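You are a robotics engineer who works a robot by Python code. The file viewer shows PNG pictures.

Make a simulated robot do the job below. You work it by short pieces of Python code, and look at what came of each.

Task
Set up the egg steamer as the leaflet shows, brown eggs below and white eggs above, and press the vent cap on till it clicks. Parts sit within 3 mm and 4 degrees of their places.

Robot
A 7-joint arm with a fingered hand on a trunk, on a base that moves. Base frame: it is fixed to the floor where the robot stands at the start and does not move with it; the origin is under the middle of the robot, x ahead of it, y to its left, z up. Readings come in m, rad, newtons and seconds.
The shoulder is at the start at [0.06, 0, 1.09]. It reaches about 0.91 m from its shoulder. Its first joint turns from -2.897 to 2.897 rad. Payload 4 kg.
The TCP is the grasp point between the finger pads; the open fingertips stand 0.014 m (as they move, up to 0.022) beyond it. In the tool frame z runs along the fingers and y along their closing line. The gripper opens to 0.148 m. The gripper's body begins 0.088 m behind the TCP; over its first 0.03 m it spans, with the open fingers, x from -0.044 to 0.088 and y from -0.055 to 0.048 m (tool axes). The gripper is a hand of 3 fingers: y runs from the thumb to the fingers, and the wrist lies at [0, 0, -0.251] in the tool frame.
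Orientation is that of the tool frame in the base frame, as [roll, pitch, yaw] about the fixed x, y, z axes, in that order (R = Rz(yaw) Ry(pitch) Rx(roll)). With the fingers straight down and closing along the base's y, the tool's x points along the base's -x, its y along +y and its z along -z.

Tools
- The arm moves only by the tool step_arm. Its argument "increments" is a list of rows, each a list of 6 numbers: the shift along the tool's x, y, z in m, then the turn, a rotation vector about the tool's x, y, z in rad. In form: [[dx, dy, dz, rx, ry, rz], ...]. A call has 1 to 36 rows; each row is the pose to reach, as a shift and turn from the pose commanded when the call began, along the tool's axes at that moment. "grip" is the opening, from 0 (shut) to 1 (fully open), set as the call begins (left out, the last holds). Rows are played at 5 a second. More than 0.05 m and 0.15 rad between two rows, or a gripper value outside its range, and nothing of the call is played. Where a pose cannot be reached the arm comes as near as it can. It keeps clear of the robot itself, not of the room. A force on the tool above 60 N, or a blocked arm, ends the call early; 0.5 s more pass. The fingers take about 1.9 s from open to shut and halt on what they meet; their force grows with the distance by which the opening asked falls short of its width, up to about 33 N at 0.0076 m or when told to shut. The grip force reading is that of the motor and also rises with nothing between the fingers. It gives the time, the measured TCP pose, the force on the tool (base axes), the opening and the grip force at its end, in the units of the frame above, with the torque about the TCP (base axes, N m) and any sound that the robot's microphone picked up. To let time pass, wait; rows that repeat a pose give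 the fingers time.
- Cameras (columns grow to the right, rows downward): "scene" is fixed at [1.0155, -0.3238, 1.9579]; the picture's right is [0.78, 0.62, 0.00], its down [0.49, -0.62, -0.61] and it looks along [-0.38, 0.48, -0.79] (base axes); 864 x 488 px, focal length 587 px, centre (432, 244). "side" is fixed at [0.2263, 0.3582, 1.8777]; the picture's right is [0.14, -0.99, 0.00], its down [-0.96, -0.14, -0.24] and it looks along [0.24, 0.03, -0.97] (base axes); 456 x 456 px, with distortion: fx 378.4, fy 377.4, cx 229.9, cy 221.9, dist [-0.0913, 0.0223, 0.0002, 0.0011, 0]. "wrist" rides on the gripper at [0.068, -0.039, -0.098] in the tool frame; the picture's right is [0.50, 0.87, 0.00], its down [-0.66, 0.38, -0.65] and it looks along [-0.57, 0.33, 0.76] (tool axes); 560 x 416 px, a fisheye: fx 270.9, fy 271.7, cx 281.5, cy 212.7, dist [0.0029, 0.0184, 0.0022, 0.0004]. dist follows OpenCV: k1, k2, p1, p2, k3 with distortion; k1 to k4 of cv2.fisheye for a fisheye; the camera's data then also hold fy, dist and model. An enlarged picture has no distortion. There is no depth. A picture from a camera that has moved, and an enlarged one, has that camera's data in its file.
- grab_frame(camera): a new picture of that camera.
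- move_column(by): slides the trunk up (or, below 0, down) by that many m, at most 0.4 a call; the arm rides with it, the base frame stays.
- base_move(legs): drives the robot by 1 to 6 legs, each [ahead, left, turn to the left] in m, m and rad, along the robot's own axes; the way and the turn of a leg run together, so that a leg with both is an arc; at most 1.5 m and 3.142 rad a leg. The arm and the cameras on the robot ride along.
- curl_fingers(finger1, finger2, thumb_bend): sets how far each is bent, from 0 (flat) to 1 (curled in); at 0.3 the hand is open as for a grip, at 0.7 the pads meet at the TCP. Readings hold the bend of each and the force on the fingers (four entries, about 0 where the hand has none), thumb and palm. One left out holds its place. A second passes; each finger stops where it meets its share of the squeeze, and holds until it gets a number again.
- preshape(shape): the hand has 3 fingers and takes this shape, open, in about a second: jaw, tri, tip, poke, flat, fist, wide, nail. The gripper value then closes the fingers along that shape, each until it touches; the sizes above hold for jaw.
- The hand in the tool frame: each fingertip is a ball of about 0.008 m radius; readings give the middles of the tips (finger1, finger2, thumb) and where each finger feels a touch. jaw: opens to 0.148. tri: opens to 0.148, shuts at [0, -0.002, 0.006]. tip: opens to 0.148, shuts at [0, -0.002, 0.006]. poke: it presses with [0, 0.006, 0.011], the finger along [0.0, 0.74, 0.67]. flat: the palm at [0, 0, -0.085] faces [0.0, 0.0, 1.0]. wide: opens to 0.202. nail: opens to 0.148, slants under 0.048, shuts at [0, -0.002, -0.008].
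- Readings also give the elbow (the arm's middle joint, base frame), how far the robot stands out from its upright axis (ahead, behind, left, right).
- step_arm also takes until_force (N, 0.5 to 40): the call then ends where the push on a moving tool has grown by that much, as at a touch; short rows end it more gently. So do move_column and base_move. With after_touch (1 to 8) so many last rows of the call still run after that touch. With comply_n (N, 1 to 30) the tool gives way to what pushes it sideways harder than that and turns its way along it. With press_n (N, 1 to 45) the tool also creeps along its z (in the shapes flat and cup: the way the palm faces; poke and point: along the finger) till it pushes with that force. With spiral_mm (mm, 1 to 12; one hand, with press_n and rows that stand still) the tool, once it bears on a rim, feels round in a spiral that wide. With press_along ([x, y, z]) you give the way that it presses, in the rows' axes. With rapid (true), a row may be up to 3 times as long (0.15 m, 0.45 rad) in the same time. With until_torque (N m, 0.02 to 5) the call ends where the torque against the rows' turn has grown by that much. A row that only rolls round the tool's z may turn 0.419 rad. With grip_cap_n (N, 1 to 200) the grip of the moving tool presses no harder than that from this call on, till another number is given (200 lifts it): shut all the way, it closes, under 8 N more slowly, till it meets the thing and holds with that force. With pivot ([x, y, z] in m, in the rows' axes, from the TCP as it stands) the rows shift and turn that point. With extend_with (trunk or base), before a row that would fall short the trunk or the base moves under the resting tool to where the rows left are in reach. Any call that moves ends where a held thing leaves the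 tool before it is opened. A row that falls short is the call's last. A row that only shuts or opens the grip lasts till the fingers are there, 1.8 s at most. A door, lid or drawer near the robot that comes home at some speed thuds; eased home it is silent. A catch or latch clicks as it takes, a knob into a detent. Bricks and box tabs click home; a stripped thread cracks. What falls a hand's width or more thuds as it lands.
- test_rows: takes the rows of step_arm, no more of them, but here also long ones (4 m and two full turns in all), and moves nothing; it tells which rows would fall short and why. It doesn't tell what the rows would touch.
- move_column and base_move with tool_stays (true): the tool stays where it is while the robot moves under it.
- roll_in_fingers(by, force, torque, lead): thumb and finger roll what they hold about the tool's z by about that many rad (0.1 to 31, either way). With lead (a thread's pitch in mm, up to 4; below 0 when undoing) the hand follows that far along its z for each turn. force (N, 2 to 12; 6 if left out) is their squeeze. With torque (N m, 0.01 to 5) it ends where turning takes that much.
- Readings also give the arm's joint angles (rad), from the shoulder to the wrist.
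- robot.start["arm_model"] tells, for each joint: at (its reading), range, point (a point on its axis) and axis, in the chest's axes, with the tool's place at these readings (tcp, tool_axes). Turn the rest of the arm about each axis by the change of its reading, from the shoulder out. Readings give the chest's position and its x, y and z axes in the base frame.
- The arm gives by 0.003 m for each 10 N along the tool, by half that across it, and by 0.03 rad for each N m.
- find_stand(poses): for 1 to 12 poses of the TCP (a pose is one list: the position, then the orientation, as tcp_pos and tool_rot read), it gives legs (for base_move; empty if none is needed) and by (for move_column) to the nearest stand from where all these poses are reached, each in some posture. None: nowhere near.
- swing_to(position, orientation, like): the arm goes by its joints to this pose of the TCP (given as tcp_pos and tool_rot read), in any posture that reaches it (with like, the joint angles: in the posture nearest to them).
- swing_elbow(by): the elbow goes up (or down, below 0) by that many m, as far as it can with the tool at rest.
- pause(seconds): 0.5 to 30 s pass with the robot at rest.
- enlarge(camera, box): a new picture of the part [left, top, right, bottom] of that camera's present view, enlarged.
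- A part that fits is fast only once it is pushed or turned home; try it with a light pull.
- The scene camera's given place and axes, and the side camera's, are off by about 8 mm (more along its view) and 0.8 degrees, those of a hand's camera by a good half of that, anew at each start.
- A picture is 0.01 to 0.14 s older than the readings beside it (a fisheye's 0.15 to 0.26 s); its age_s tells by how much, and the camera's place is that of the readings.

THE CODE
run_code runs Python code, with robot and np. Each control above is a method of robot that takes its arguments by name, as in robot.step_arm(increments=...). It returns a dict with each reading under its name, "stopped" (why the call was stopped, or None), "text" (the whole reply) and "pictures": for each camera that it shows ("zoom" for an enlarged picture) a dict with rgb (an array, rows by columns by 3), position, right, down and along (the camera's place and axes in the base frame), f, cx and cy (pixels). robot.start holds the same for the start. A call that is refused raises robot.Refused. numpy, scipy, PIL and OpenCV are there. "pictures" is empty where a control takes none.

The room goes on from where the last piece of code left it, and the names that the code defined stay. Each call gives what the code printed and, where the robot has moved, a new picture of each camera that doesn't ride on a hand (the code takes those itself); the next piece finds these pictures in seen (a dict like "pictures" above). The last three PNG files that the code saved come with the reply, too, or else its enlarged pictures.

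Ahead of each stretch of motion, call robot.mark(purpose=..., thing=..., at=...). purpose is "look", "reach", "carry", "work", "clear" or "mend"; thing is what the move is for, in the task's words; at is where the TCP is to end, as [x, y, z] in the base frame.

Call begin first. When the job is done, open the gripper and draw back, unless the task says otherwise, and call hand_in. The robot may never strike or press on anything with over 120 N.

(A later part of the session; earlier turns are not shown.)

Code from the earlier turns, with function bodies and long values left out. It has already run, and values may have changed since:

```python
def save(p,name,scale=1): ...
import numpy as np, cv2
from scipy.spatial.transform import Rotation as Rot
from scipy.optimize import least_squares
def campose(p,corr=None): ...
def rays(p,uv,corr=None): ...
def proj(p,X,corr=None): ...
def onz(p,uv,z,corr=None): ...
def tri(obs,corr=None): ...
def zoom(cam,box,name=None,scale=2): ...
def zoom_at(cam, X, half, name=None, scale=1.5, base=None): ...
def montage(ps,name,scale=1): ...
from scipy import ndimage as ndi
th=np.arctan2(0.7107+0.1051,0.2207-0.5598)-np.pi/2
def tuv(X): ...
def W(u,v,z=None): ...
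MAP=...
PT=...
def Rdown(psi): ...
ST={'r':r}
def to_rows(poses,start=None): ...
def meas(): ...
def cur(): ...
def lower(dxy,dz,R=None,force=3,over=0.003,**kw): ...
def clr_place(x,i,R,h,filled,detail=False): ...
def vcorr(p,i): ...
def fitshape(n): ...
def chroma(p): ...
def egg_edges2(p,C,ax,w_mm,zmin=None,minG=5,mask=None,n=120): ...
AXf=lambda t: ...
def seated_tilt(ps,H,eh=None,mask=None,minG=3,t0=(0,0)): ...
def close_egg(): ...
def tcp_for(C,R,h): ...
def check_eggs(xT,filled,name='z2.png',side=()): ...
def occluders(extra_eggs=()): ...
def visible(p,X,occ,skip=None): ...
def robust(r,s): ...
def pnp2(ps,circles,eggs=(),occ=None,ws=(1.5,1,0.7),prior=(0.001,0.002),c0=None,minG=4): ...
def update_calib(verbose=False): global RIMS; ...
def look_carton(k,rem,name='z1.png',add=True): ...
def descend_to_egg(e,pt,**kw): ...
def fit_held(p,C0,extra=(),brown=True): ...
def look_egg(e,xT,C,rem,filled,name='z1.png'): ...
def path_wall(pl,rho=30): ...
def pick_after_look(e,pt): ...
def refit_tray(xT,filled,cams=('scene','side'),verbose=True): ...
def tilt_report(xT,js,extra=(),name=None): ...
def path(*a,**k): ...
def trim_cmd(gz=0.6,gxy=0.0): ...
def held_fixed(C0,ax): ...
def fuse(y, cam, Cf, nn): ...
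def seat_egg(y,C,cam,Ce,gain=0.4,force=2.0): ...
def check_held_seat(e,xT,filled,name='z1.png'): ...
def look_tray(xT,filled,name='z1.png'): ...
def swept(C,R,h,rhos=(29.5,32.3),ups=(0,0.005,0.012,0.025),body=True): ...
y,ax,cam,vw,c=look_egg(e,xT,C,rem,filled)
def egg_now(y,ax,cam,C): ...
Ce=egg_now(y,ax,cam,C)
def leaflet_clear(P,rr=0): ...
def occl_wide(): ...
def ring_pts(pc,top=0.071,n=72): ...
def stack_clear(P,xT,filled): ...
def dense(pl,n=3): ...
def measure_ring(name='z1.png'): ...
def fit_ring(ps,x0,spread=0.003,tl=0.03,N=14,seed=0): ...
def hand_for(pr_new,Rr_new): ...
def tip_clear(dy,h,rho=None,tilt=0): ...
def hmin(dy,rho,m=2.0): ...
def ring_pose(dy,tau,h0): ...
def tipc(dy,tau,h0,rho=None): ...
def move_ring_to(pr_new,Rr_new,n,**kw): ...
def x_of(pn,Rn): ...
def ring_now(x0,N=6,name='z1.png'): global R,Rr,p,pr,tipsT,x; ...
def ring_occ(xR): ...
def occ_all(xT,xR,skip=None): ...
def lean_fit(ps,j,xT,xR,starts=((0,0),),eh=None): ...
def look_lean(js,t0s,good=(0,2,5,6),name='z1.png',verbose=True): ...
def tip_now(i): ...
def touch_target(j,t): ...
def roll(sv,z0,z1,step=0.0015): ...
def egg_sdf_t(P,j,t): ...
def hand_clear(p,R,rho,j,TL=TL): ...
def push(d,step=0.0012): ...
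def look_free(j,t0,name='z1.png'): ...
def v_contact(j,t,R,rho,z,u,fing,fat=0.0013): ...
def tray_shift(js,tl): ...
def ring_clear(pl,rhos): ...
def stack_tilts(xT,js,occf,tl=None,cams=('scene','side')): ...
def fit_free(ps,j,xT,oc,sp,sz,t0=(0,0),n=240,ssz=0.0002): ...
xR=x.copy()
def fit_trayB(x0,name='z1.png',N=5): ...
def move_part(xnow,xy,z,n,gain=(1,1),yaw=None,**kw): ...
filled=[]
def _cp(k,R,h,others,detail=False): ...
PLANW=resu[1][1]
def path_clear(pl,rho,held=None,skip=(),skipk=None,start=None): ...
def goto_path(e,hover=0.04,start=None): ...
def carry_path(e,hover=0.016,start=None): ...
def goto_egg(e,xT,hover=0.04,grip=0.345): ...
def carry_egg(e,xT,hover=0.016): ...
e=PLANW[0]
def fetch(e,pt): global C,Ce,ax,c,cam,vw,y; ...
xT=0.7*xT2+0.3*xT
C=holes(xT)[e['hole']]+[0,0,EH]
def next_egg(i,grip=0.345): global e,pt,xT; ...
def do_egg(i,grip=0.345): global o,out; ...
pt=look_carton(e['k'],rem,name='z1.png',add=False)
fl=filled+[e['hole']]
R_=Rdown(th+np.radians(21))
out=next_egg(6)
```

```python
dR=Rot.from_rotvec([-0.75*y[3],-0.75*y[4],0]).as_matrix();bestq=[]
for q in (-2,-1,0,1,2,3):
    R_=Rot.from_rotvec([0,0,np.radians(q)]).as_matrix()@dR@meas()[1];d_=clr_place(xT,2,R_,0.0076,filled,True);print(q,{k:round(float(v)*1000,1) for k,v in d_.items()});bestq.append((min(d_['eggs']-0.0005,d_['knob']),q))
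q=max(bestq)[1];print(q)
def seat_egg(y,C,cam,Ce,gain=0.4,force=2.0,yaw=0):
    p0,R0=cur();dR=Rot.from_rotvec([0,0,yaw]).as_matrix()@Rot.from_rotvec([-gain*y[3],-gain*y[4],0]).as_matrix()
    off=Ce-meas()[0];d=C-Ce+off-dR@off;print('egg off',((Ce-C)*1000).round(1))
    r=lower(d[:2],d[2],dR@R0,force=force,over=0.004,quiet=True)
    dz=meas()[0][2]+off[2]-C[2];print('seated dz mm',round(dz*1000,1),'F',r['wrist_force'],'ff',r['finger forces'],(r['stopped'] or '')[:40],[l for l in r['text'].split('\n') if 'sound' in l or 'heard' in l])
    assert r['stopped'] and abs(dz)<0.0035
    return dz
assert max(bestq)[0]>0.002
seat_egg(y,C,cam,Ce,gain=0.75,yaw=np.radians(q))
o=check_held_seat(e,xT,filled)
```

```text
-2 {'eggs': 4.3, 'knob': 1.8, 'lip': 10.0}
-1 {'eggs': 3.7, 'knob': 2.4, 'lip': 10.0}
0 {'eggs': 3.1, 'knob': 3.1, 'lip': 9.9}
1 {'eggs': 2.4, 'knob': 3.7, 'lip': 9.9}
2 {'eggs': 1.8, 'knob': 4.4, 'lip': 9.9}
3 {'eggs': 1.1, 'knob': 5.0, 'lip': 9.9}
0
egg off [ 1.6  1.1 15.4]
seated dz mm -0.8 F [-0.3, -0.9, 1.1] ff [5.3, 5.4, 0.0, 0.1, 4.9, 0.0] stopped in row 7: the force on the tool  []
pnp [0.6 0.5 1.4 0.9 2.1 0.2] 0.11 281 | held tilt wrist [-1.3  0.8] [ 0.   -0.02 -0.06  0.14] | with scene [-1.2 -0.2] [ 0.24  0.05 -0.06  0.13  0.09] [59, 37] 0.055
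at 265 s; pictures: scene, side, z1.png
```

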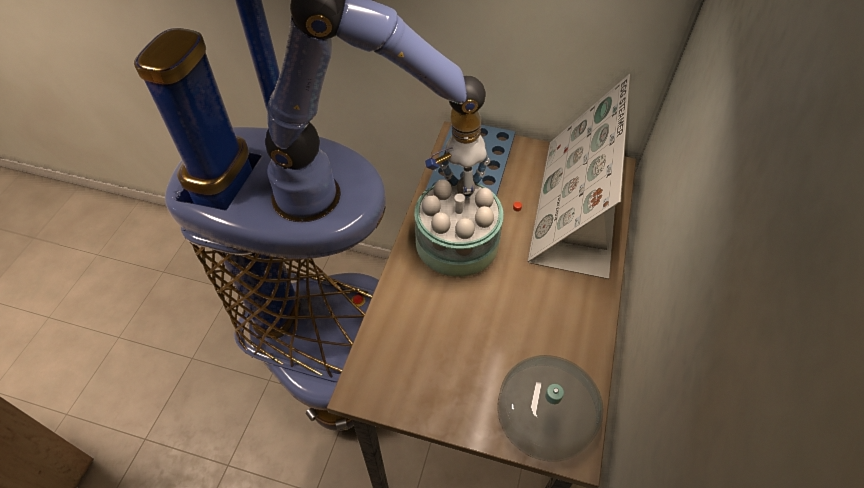

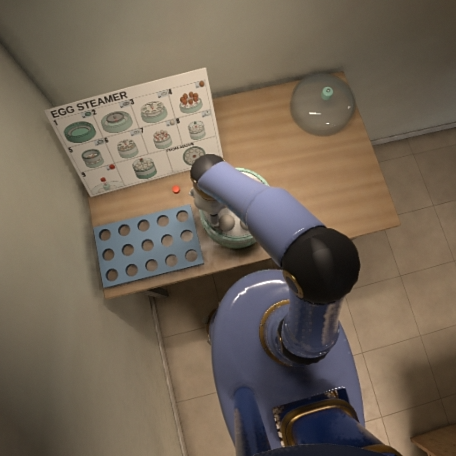

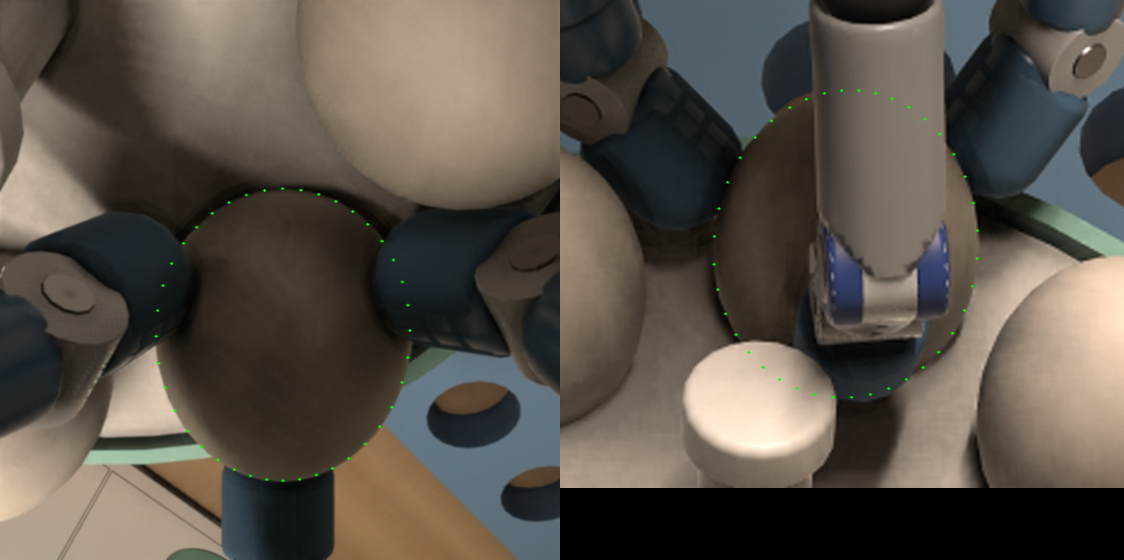

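```python
L0=PT['lidpin'];print(L0,PT['captop'],[k for k in MAP],[k for k in PT])
a=zoom_at('scene',np.r_[L0[:2],0.85],0.125);b=zoom_at('side',np.r_[L0[:2],0.85],0.125);montage([a,b],'z1.png',1.4)
a2=zoom_at('scene',L0-[0,0,0.012],0.03);b2=zoom_at('side',L0-[0,0,0.012],0.035);montage([a2,b2],'z2.png',1.4)
a3=zoom_at('scene',PT['captop']-[0,0,0.006],0.025);b3=zoom_at('side',PT['captop']-[0,0,0.006],0.03);montage([a3,b3],'z3.png',1.4)
```

```text
[0.91132194 0.17028681 0.90332836] [0.56251546 0.57602    0.81454244] ['base', 'ring', 'trayB', 'trayA', 'ring_old'] ['dishtop', 'Atop', 'Btop', 'lidpin', 'captop', 'table', 'corner1', 'wall', 'wall2', 'backwall', 'recess', 'cartonhole', 'tie0', 'tie1', 'tie2']
at 265 s; pictures: z1.png, z2.png, z3.png
```

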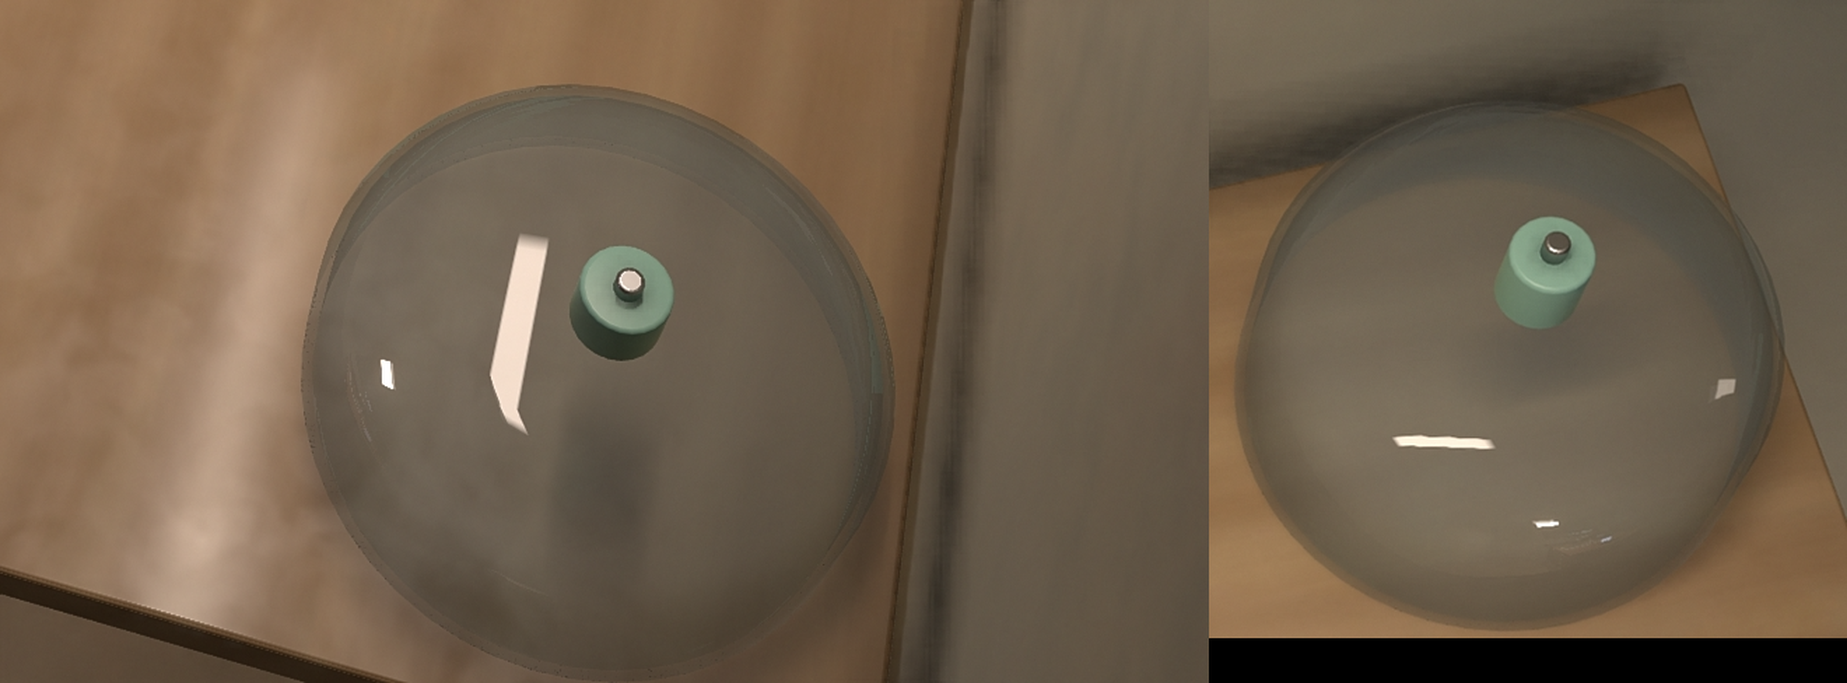

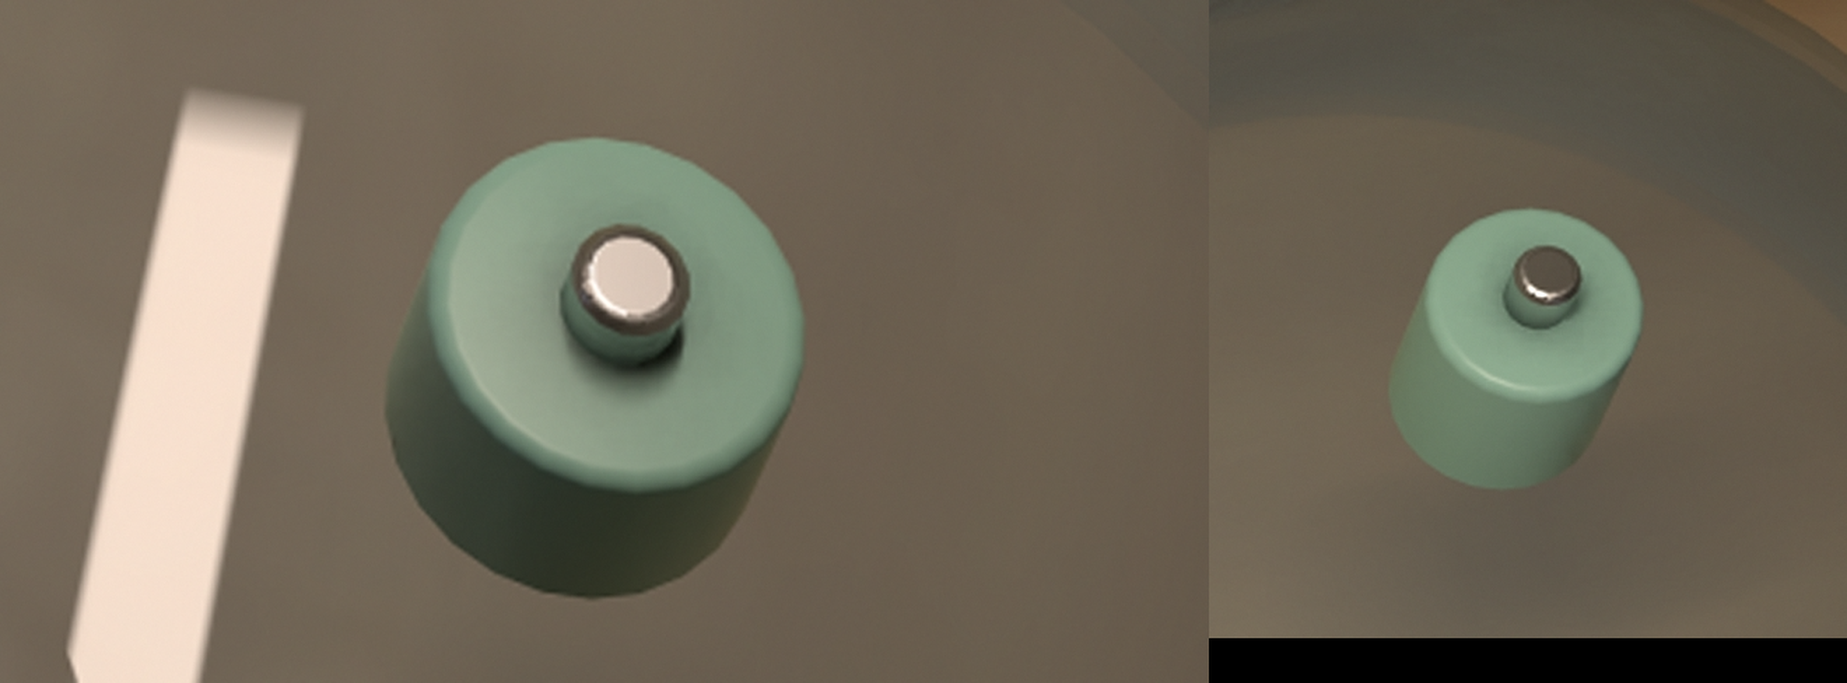

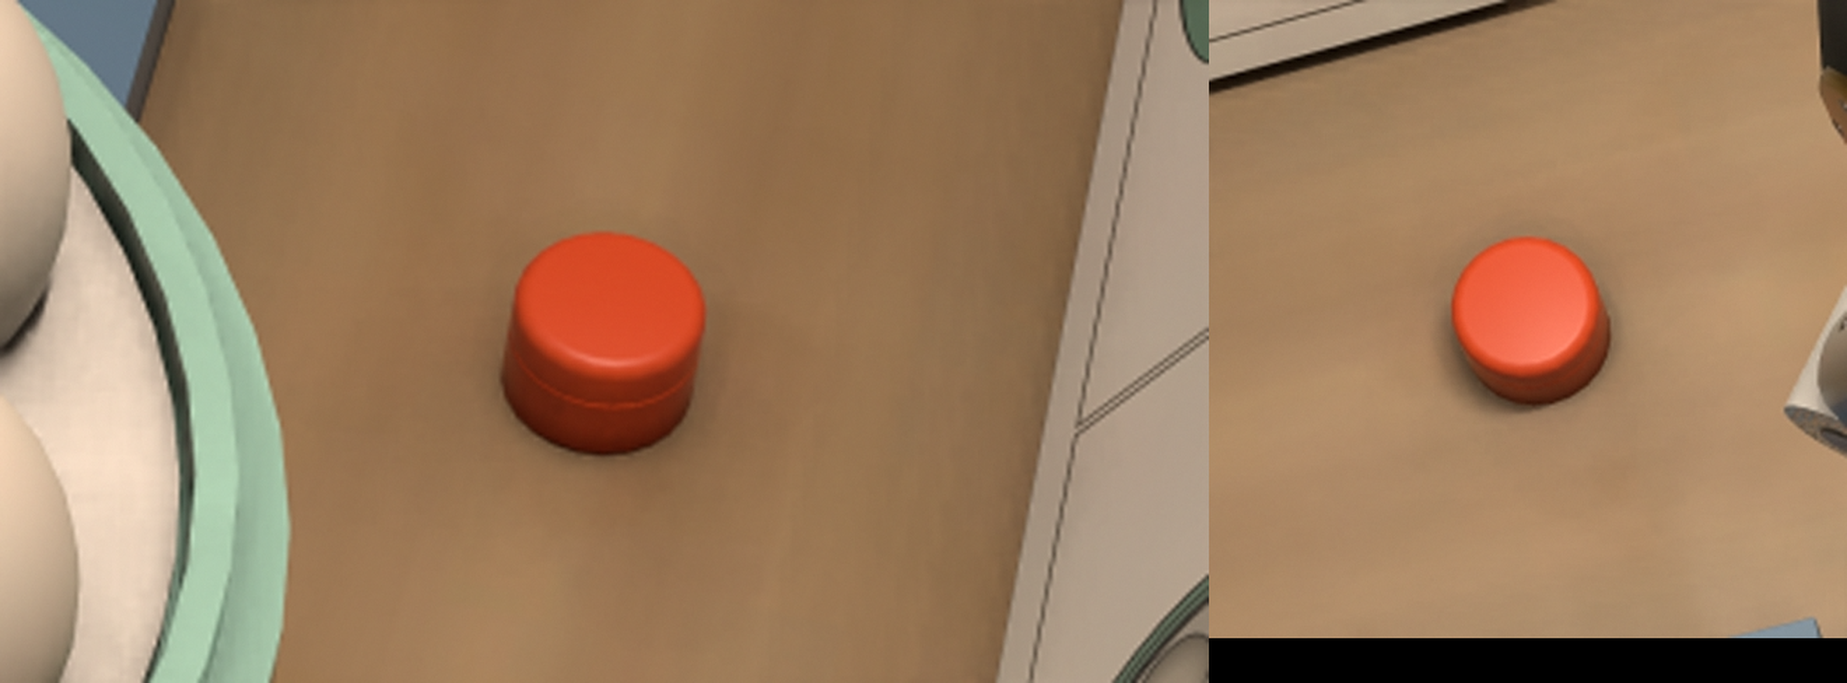

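```python
def cyl_outline(p,c,ax,r,h,ft,fb=0.0,n=96):
    """silhouette points and plane normals of a filleted cylinder; c = bottom centre"""
    o,_=campose(p);m=c+ax*h/2;d=(m-o)/np.linalg.norm(m-o);e1=np.cross(d,[0.3,0.2,1.]);e1/=np.linalg.norm(e1);e2=np.cross(d,e1)
    a=np.linspace(0,2*np.pi,n,endpoint=False);N0=np.outer(np.cos(a),e1)+np.outer(np.sin(a),e2);N=N0.copy()
    def sp(N):
        nz=N@ax;nr=N-np.outer(nz,ax);nr/=np.linalg.norm(nr,axis=1)[:,None];top=nz>0;f=np.where(top,ft,fb)
        return c+np.outer(np.where(top,h-ft,fb),ax)+nr*(r-f)[:,None]+N*f[:,None]
    for _ in range(3):
        P=sp(N);v=(P-o)/np.linalg.norm(P-o,axis=1)[:,None];N=N0-(N0*v).sum(1)[:,None]*v;N/=np.linalg.norm(N,axis=1)[:,None]
    P=sp(N);Ps=[P];Ns=[N]
    s=np.cross(d,ax);s/=np.linalg.norm(s);dist=np.linalg.norm((m-o)-((m-o)@ax)*ax);t=np.cross(ax,s)*np.sign(np.cross(ax,s)@(o-m));sa=min(0.99,r/dist)
    for sg in (1,-1):
        nn=sg*s*np.sqrt(1-sa*sa)+t*sa;zz=np.linspace(fb+0.1*h,h-ft-0.1*h,max(4,n//10));Ps.append(c+np.outer(zz,ax)+nn*r);Ns.append(np.tile(nn,(len(zz),1)))
    return np.vstack(Ps),np.vstack(Ns)
def sil_edges(p,P,N,w_mm,minG=3,mask=None):
    if mask is not None: k=mask(p,P,N);P,N=P[k],N[k]
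    o,Rc=campose(p)
    if len(P)<4: return o,np.zeros((0,3))
    uv=proj(p,P);nn=proj(p,P+1e-4*N)-uv;nn/=np.linalg.norm(nn,axis=1)[:,None]
    w=max(2.,w_mm*1e-3*p['f']/np.linalg.norm(P.mean(0)-o));s=np.arange(-w-1,w+1.01,0.25)
    if '_b' not in p: p['_b']=cv2.GaussianBlur(p['rgb'].astype(np.float32),(0,0),0.7)
    im=p['_b'];Q=uv[:,None,:]+s[None,:,None]*nn[:,None,:]
    Vv=np.stack([ndi.map_coordinates(im[...,k],[Q[...,1],Q[...,0]],order=1,mode='nearest') for k in range(3)],-1)
    g=np.linalg.norm((Vv[:,8:]-Vv[:,:-8])/2,axis=2);ss=s[4:-4];i=g.argmax(1);H,W_=im.shape[:2]
    ok=(i>0)&(i<len(ss)-1)&(g.max(1)>minG)&(uv[:,0]>w+2)&(uv[:,0]<W_-w-2)&(uv[:,1]>w+2)&(uv[:,1]<H-w-2)
    if ok.sum()<4: return o,np.zeros((0,3))
    o,d=rays(p,(uv+ss[i][:,None]*nn)[ok]);N=N[ok];N=N-(N*d).sum(1)[:,None]*d;N/=np.linalg.norm(N,axis=1)[:,None]
    return o,N
def cyl_res(E,c,ax,r,h,ft,fb=0.0):
    o,N=E
    if not len(N): return np.zeros(0)
    nz=N@ax;nr=np.sqrt(np.maximum(1-nz**2,0))
    return (N@(c-o)+np.maximum(nz*(h-ft)+nr*(r-ft)+ft,nz*fb+nr*(r-fb)+fb))*1000
def fit_cyl(ps,y0,free,ws=(2,1,0.6),fb=0.0,mask=None,prior=None,minG=3):
    # y: cx,cy,zb,r,h,ft,tx,ty
    y=np.array(y0,float);y0=y.copy();fr=list(free);pr=np.array(prior if prior is not None else [.01,.01,.01,.005,.01,.001,.1,.1])
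    for w_ in ws:
        E=[sil_edges(p,*cyl_outline(p,y[:3],AXf(y[6:8]),y[3],y[4],y[5],fb),w_,minG,mask) for p in ps]
        def f(v):
            z=y.copy();z[fr]=v;return np.r_[robust(np.concatenate([cyl_res(e_,z[:3],AXf(z[6:8]),z[3],z[4],z[5],fb) for e_ in E]),max(0.12,w_/5)),((z-y0)/pr)[fr]*0.2]
        s=least_squares(f,y[fr],x_scale=np.array([.001]*6+[.03]*2)[fr]);y[fr]=s.x
    return y,round(float(np.median(np.abs(s.fun))),3),[len(e_[1]) for e_ in E]
def draw_cyl(p,y,im=None,col=(0,0,255),fb=0.0):
    im=p['rgb'].copy() if im is None else im
    for u_ in proj(p,cyl_outline(p,y[:3],AXf(y[6:8]),y[3],y[4],y[5],fb)[0]):
        if np.isfinite(u_).all(): cv2.circle(im,(int(round(u_[0])),int(round(u_[1]))),1,col,-1)
    return im
pin_top=tri([a2,b2],[np.array([630,277])/1.4,np.array([1548-1209.6,270])/1.4]) if False else None
KN,e1,n1=fit_cyl([a2,b2],[L0[0],L0[1],L0[2]-0.031,0.016,0.023,0.0015,0,0],range(6),ws=(3,2,1,0.6));print('knob',KN.round(4),e1,n1,'top',KN[2]+KN[4])
PN,e1,n1=fit_cyl([a2,b2],[KN[0],KN[1],KN[2]+KN[4],0.005,0.009,0.001,0,0],range(6),ws=(1.5,1,0.5));print('pin',PN.round(4),e1,n1,'top',PN[2]+PN[4])
c_=PT['captop'];CP,e1,n1=fit_cyl([a3,b3],[c_[0],c_[1],0.8017,0.0105,0.0135,0.0015,0,0],range(6));print('cap',CP.round(4),e1,n1,'top',CP[2]+CP[4])
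montage([draw_cyl(q,PN,draw_cyl(q,KN)) for q in (a2,b2)],'z1.png',1.3);montage([draw_cyl(q,CP) for q in (a3,b3)],'z2.png',1.3)
```

```text
knob [0.9114 0.1704 0.873  0.0157 0.024  0.0013 0.     0.    ] 0.068 [114, 113] top 0.8969661872114721
pin [ 0.9115  0.1704  0.8971  0.0049  0.0061 -0.      0.      0.    ] 0.065 [94, 110] top 0.90318327036369
cap [0.5625 0.5763 0.8004 0.0109 0.0149 0.0019 0.     0.    ] 0.031 [114, 108] top 0.8152608330912757
at 265 s; pictures: z1.png, z2.png
```

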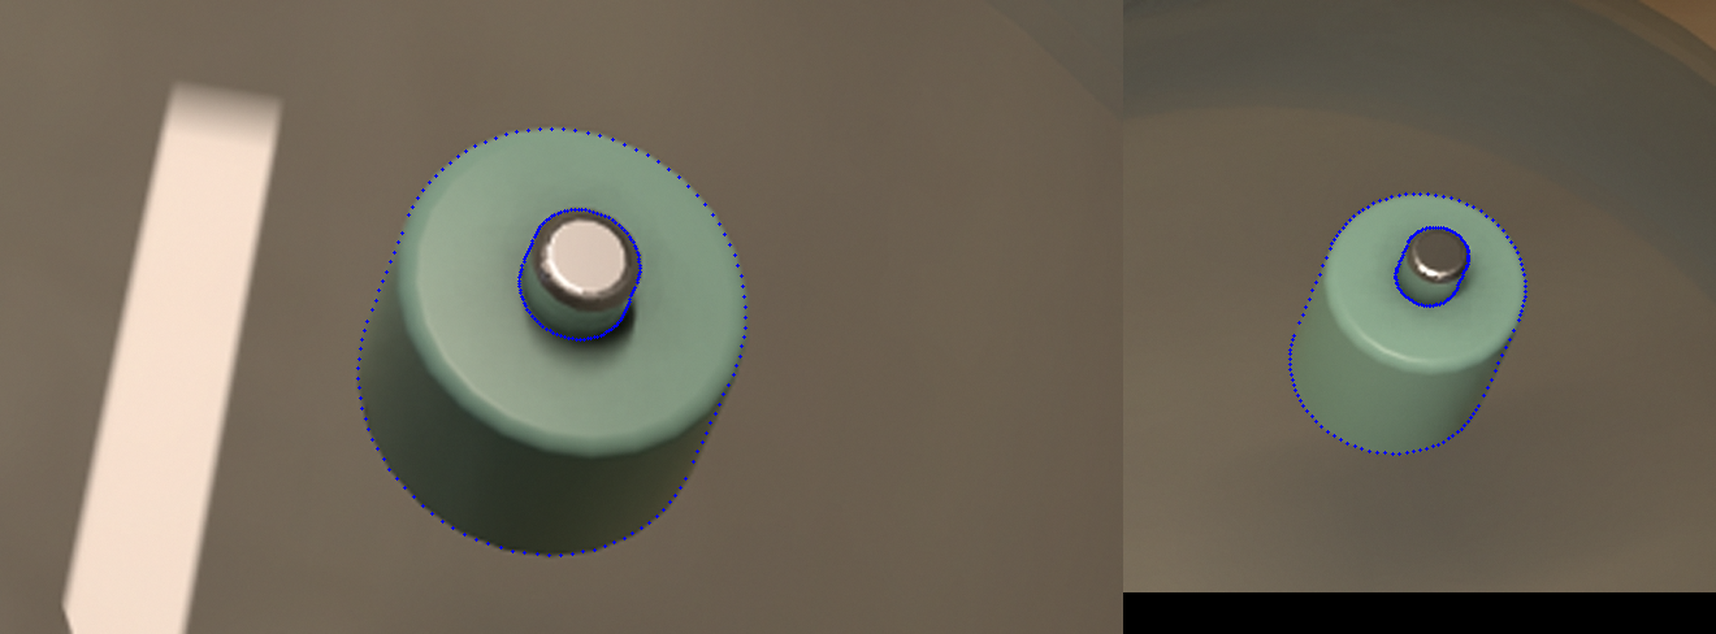

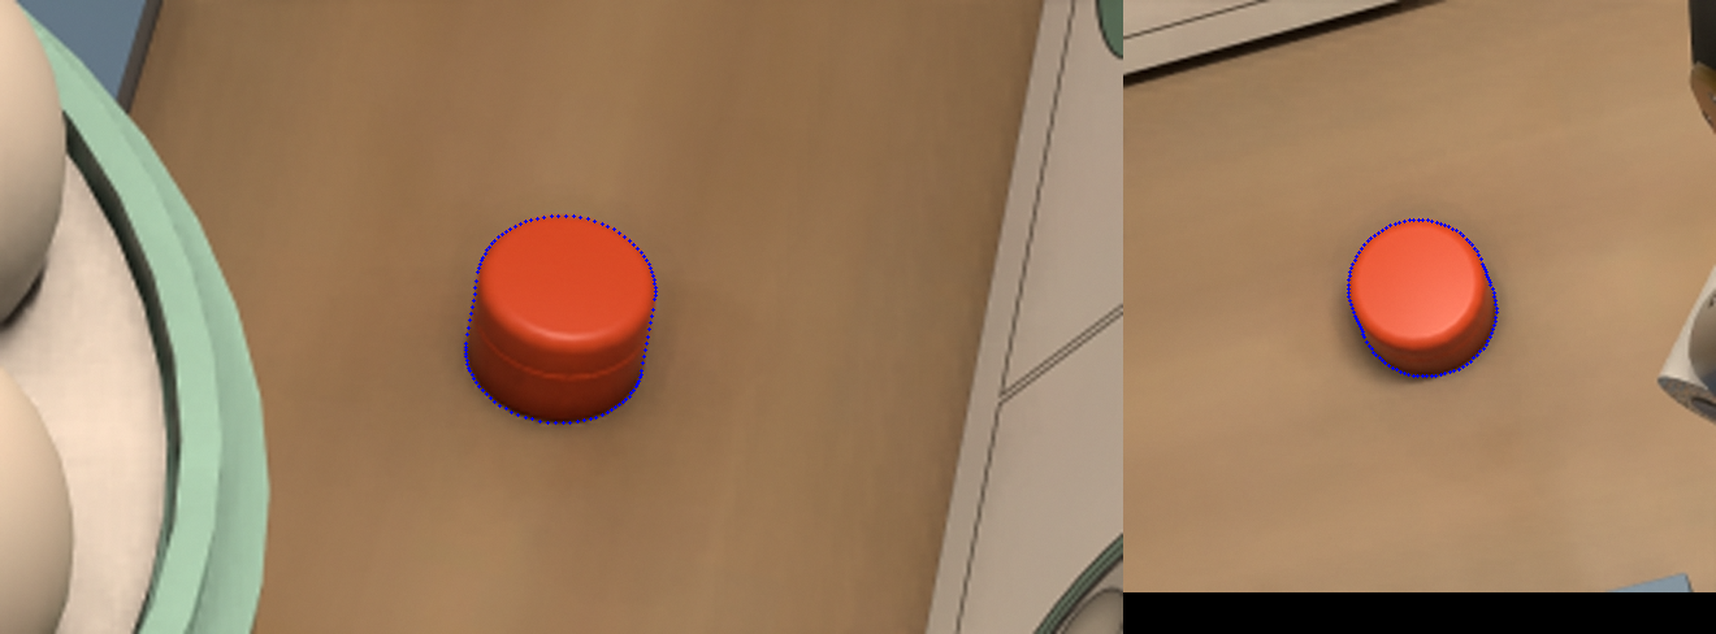

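```python
def pose6(p,R): return [float(v) for v in np.r_[p,Rot.from_matrix(R).as_euler('xyz')]]
zg=KN[2]+0.0145+0.006
Rl=Rdown(np.radians(35))
for nm,ps_ in (('lid',[pose6(np.r_[KN[:2],zg],Rl)]),('lid+cap',[pose6(np.r_[KN[:2],zg],Rl),pose6(np.r_[KN[:2],zg+0.05],Rl),pose6(np.r_[CP[:2],0.816],Rl),pose6(np.r_[xR[:2],1.07],Rl)])):
    print(nm,robot.find_stand(poses=ps_)['text'])
print(ST['r']['text'][-520:])
sh=np.array(ST['r']['chest position']);print(tuv(sh),tuv(np.r_[KN[:2],0]),tuv(np.r_[CP[:2],0]))
am=robot.start['arm_model'];print(am if not isinstance(am,str) else am[:1500])
```

```text
lid legs: [[0.225, -0.075, 0.0]]
by: -0.2
lid+cap legs: [[0.225, -0.075, 0.0]]
by: -0.2
43, -0.134, 0.752, -1.503]
elbow: [0.3053, 0.2556, 1.4078]
joints allow a turn about the tool's z of: [4.712, -2.443]
trunk travel left (down, up): [-0.525, 0.065]
robot x, y, heading: [0.1484, 0.1761, 0.396]
stands out: [0.462, 0.337, 0.341, 0.303]
chest position: [0.1503, 0.1808, 1.0889]
chest axes: [[0.9223, 0.3865, 0.0], [-0.3865, 0.9223, -0.0001], [0.0, 0.0, 1.0]]
stopped in row 7: the force on the tool changed by as much as was asked; the commanded pose now lies on the row's line, as far along as the tool got
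[[-0.2675  0.4243  1.0889]] [[0.4299 0.1195 0.    ]] [[0.2659 0.6289 0.    ]]
{'at': [-0.0672, -0.0658, 0.05288, 1.89578, 0.00349, 1.31144, -1.45176], 'range': [[-2.86234, 2.86234], [-1.46608, 2.05949], [-2.56563, 2.56563], [0.03491, 2.56563], [-2.86234, 2.86234], [-2.00713, 2.00713], [-3.00197, 3.00197]], 'point': [[0.06, -0.0001, -0.1617], [0.06, -0.0001, 0.0002], [0.0534, -0.0005, 0.101], [0.0741, 0.0028, 0.3385], [0.1827, 0.0159, 0.3472], [0.3937, 0.0411, 0.2908], [0.3937, 0.0411, 0.2208]], 'axis': [[0.0, 0.0001, -1.0], [-0.0671, 0.9977, 0.0001], [-0.0656, -0.0045, 0.9978], [-0.1197, 0.9928, -0.0034], [0.9597, 0.1148, -0.2564], [-0.1188, 0.9929, 0.0], [0.0001, 0.0, -1.0]], 'slides': [False, False, False, False, False, False, False], 'tcp': [0.3938, 0.0411, 0.0402], 'tool_axes': [[-1.0, 0.0, -0.0001], [0.0, 1.0, 0.0], [0.0001, 0.0, -1.0]]}
at 265 s; pictures: scene, side
```

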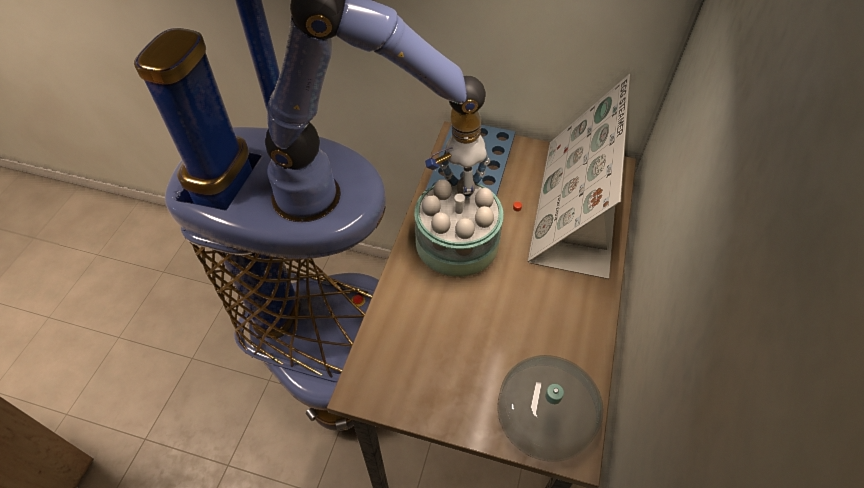

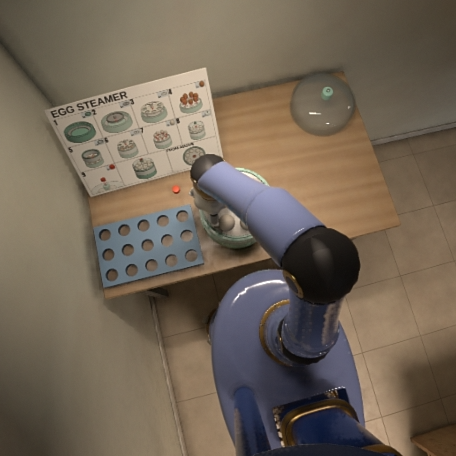

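```python
z=zoom('scene',[230,260,470,488]);im=z['rgb'].copy()
def uvz(px,zz,p=z): return tuv(onz(p,np.array([px],float),zz))[0].round(3)
rb=np.array([0.1484,0.1761]);hd=0.396
for zz,col in ((0.0,(255,0,0)),(0.25,(0,255,0))):
    for u_ in np.arange(-0.6,0.21,0.1):
        for v_ in np.arange(-0.1,0.81,0.1):
            q=proj(z,W(u_,v_,zz))[0]
            if np.isfinite(q).all(): cv2.circle(im,(int(q[0]),int(q[1])),2 if abs(u_)>1e-6 else 4,col,-1)
save(im,'z1.png',2.2);save(z,'z2.png',2.2);print(z['rgb'].shape,[ (v_,proj(z,W(0,v_,0))[0].round(0)) for v_ in (0,0.1,0.2,0.3)])
print(robot.start['text'][:1500])
```

```text
(488, 864, 3) [(0, array([462., 523.])), (0.1, array([485., 455.])), (0.2, array([507., 391.])), (0.3, array([527., 331.]))]
t: 0.0
tcp_pos: [0.3936, 0.0412, 1.1295]
tool_rot: [-3.141, 0.0, 3.141]
wrist_force: [-0.5, 0.2, -0.5]
wrist_torque: [0.03, -0.03, 0.0]
opening: 0.1479
grasp_force: 0.1
shape: jaw
bend: [0.3, 0.3, 0.3]
finger forces: [0.0, 0.0, 0.0, 0.0, 0.0, 0.0]
fingertips: [[0.0713, 0.0413, 0.0062], [-0.0708, 0.0419, 0.0059], [0.0003, -0.0817, 0.0055]]
joint angles: [-0.068, -0.066, 0.052, 1.895, 0.003, 1.311, -1.452]
elbow: [0.0732, 0.0019, 1.4291]
trunk travel left (down, up): [-0.525, 0.065]
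robot x, y, heading: [-0.0009, -0.0029, -0.004]
stands out: [0.476, 0.285, 0.342, 0.261]
chest position: [-0.0003, 0.0008, 1.0889]
chest axes: [[1.0, 0.0, 0.0], [0.0, 1.0, -0.0001], [0.0, 0.0001, 1.0]]
at 265 s; pictures: z1.png, z2.png
```

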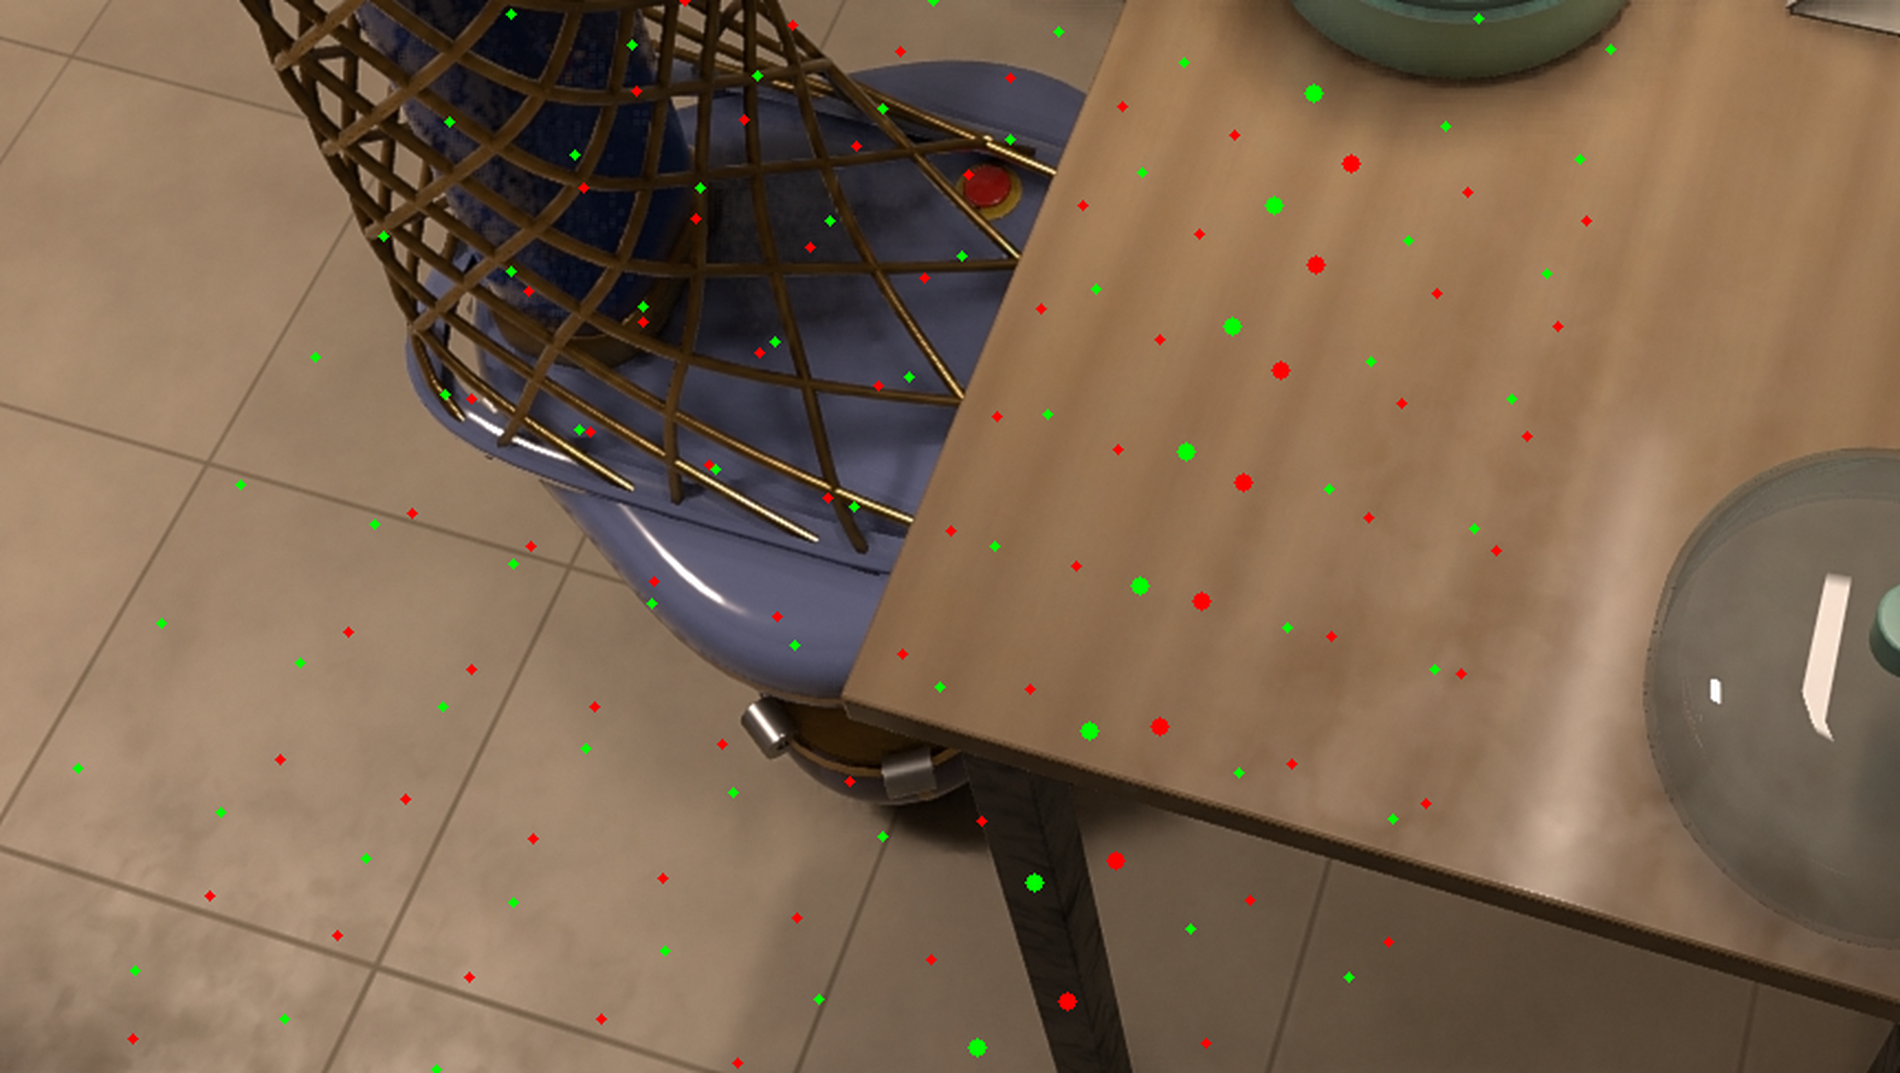

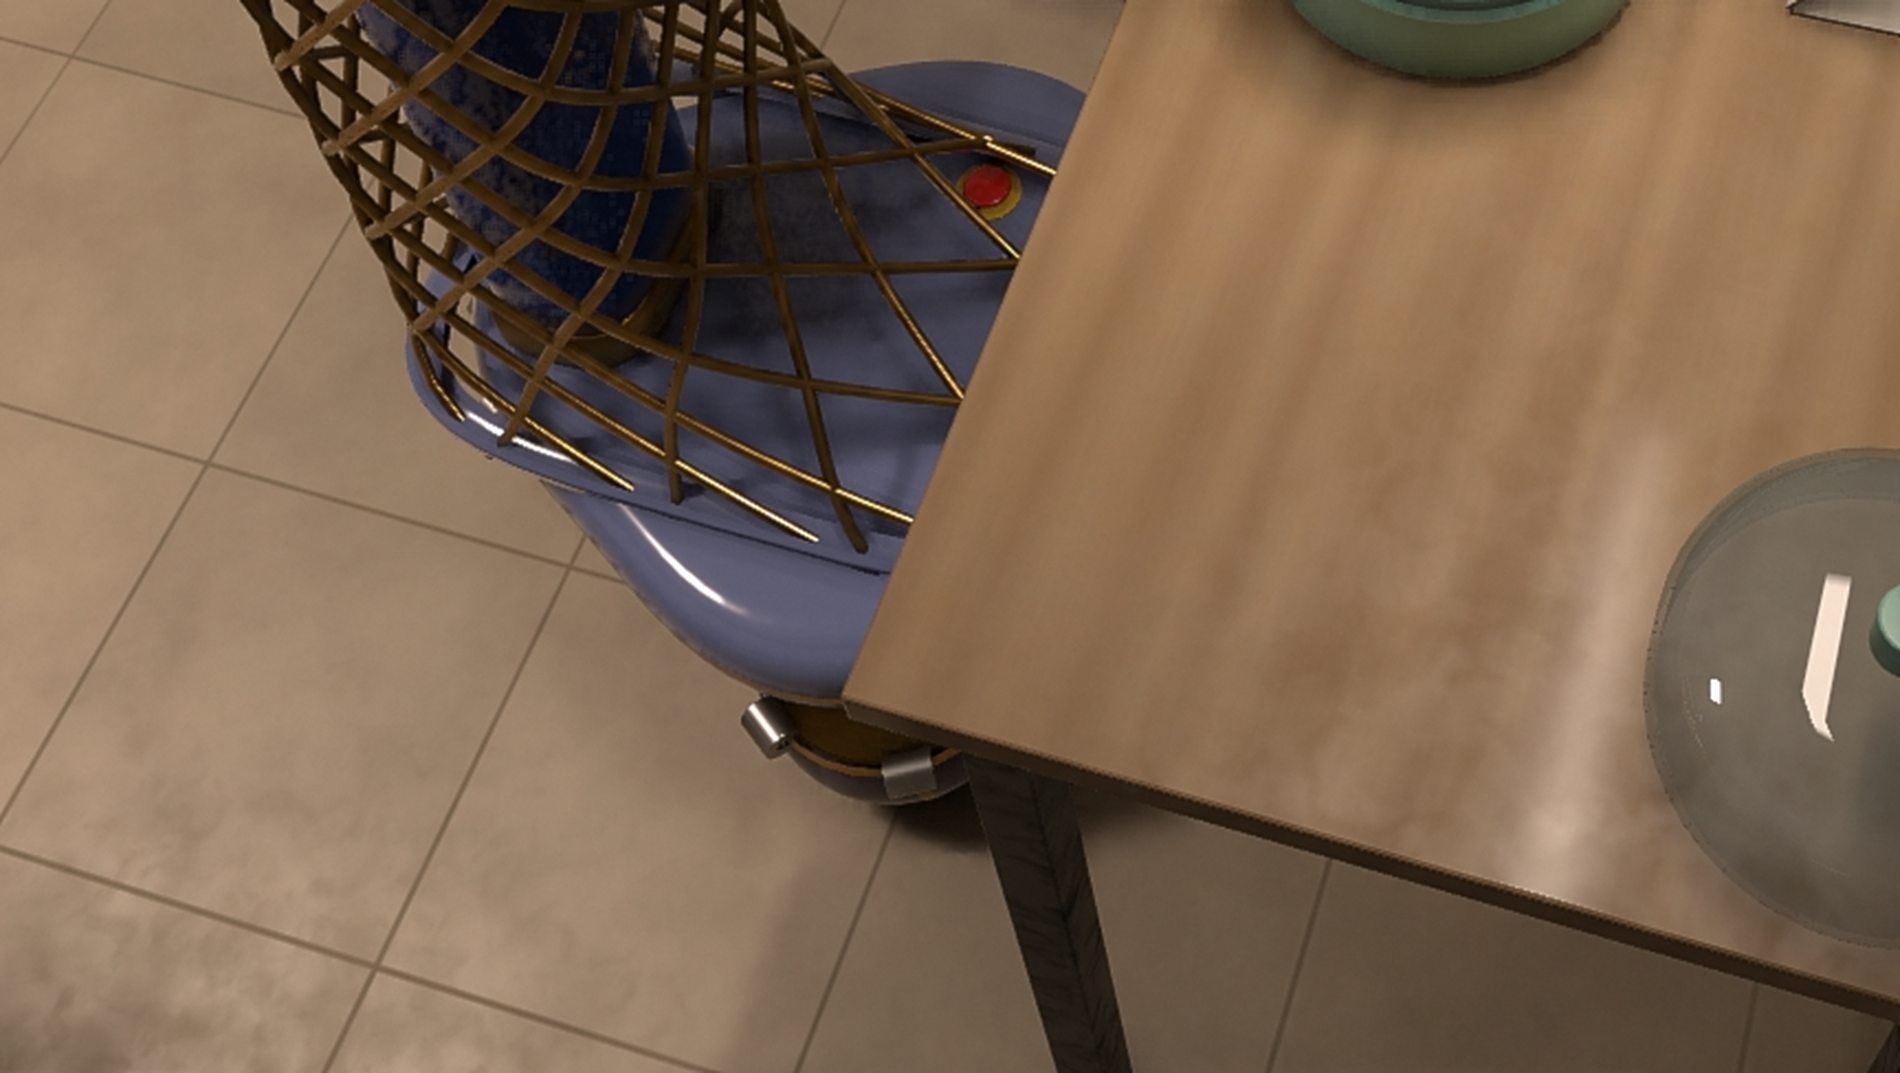

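```python
s0=dict(robot.start['pictures']['scene']);s0['cam']='scene'
im=cv2.resize(s0['rgb'][200:488,120:440],None,fx=4,fy=4,interpolation=cv2.INTER_CUBIC)
for zz,col in ((0.12,(255,0,0)),(0.3,(0,255,0))):
    for x_ in (0.2,0.25,0.3):
        for y_ in np.arange(-0.3,0.31,0.05):
            q=(proj(s0,np.array([x_,y_,zz]))[0]-[120,200]+0.5)*4;cv2.circle(im,(int(q[0]),int(q[1])),3,col,-1)
save(im,'z1.png',1)
for px in ((970,760),(1058,1073),(1036,785),(1102,1073),(1072,790),(1131,1073)):
    o_,d_=rays(z,np.array([px])/2.2);a=tuv(o_)[0];b=tuv(o_+d_[0])[0];k=(b[1]-a[1])/(b[0]-a[0]);u_=(a[1]-k*a[0])/(1-k);print(px,'inset if u=v',round(u_,3))
```

```text
(970, 760) inset if u=v 0.031
(1058, 1073) inset if u=v 0.029
(1036, 785) inset if u=v 0.051
(1102, 1073) inset if u=v 0.048
(1072, 790) inset if u=v 0.063
(1131, 1073) inset if u=v 0.061
at 265 s; pictures: z1.png
```

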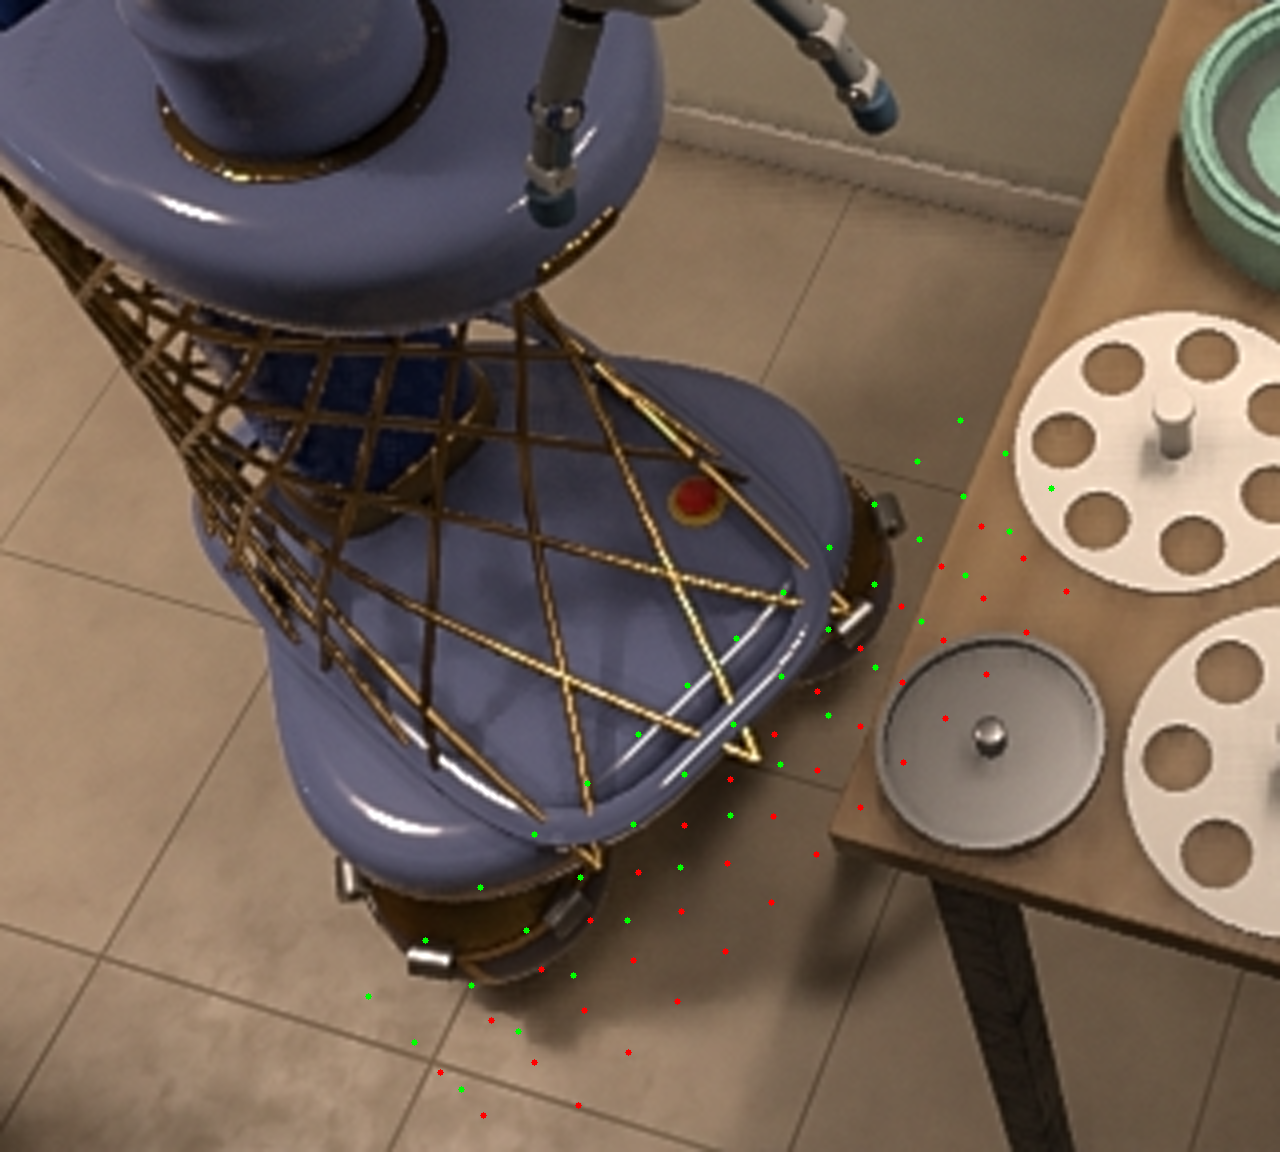

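```python
def vshift(ahead,left): return np.r_[ahead*np.array([np.cos(hd),np.sin(hd)])+left*np.array([-np.sin(hd),np.cos(hd)]),0]
for ahead in (0,0.008):
    sft=vshift(ahead,-0.225)
    for nm,P_ in (('lid',[np.r_[KN[:2],zg+0.06],np.r_[KN[:2],zg]]),('cap',[np.r_[CP[:2],0.88],np.r_[CP[:2],0.8165]])):
        rows=to_rows([(np.r_[cur()[0][:2],1.03],cur()[1])]+[(p_-sft,Rl) for p_ in P_]);t_=robot.test_rows(increments=rows)['text'];print(ahead,nm,t_.split('\n')[:2])
```

```text
0 lid ['every row is in reach', 'fingertips at the last pose, as now bent (base frame): [[0.8, 0.375, 0.89], [0.838, 0.402, 0.89], [0.84, 0.357, 0.891]]']
0 cap ['every row is in reach', 'fingertips at the last pose, as now bent (base frame): [[0.453, 0.781, 0.811], [0.49, 0.808, 0.811], [0.492, 0.763, 0.812]]']
0.008 lid ['every row is in reach', 'fingertips at the last pose, as now bent (base frame): [[0.793, 0.372, 0.89], [0.83, 0.399, 0.89], [0.832, 0.354, 0.891]]']
0.008 cap ['every row is in reach', 'fingertips at the last pose, as now bent (base frame): [[0.445, 0.778, 0.81], [0.482, 0.805, 0.811], [0.484, 0.76, 0.812]]']
at 265 s; pictures: scene, side
```

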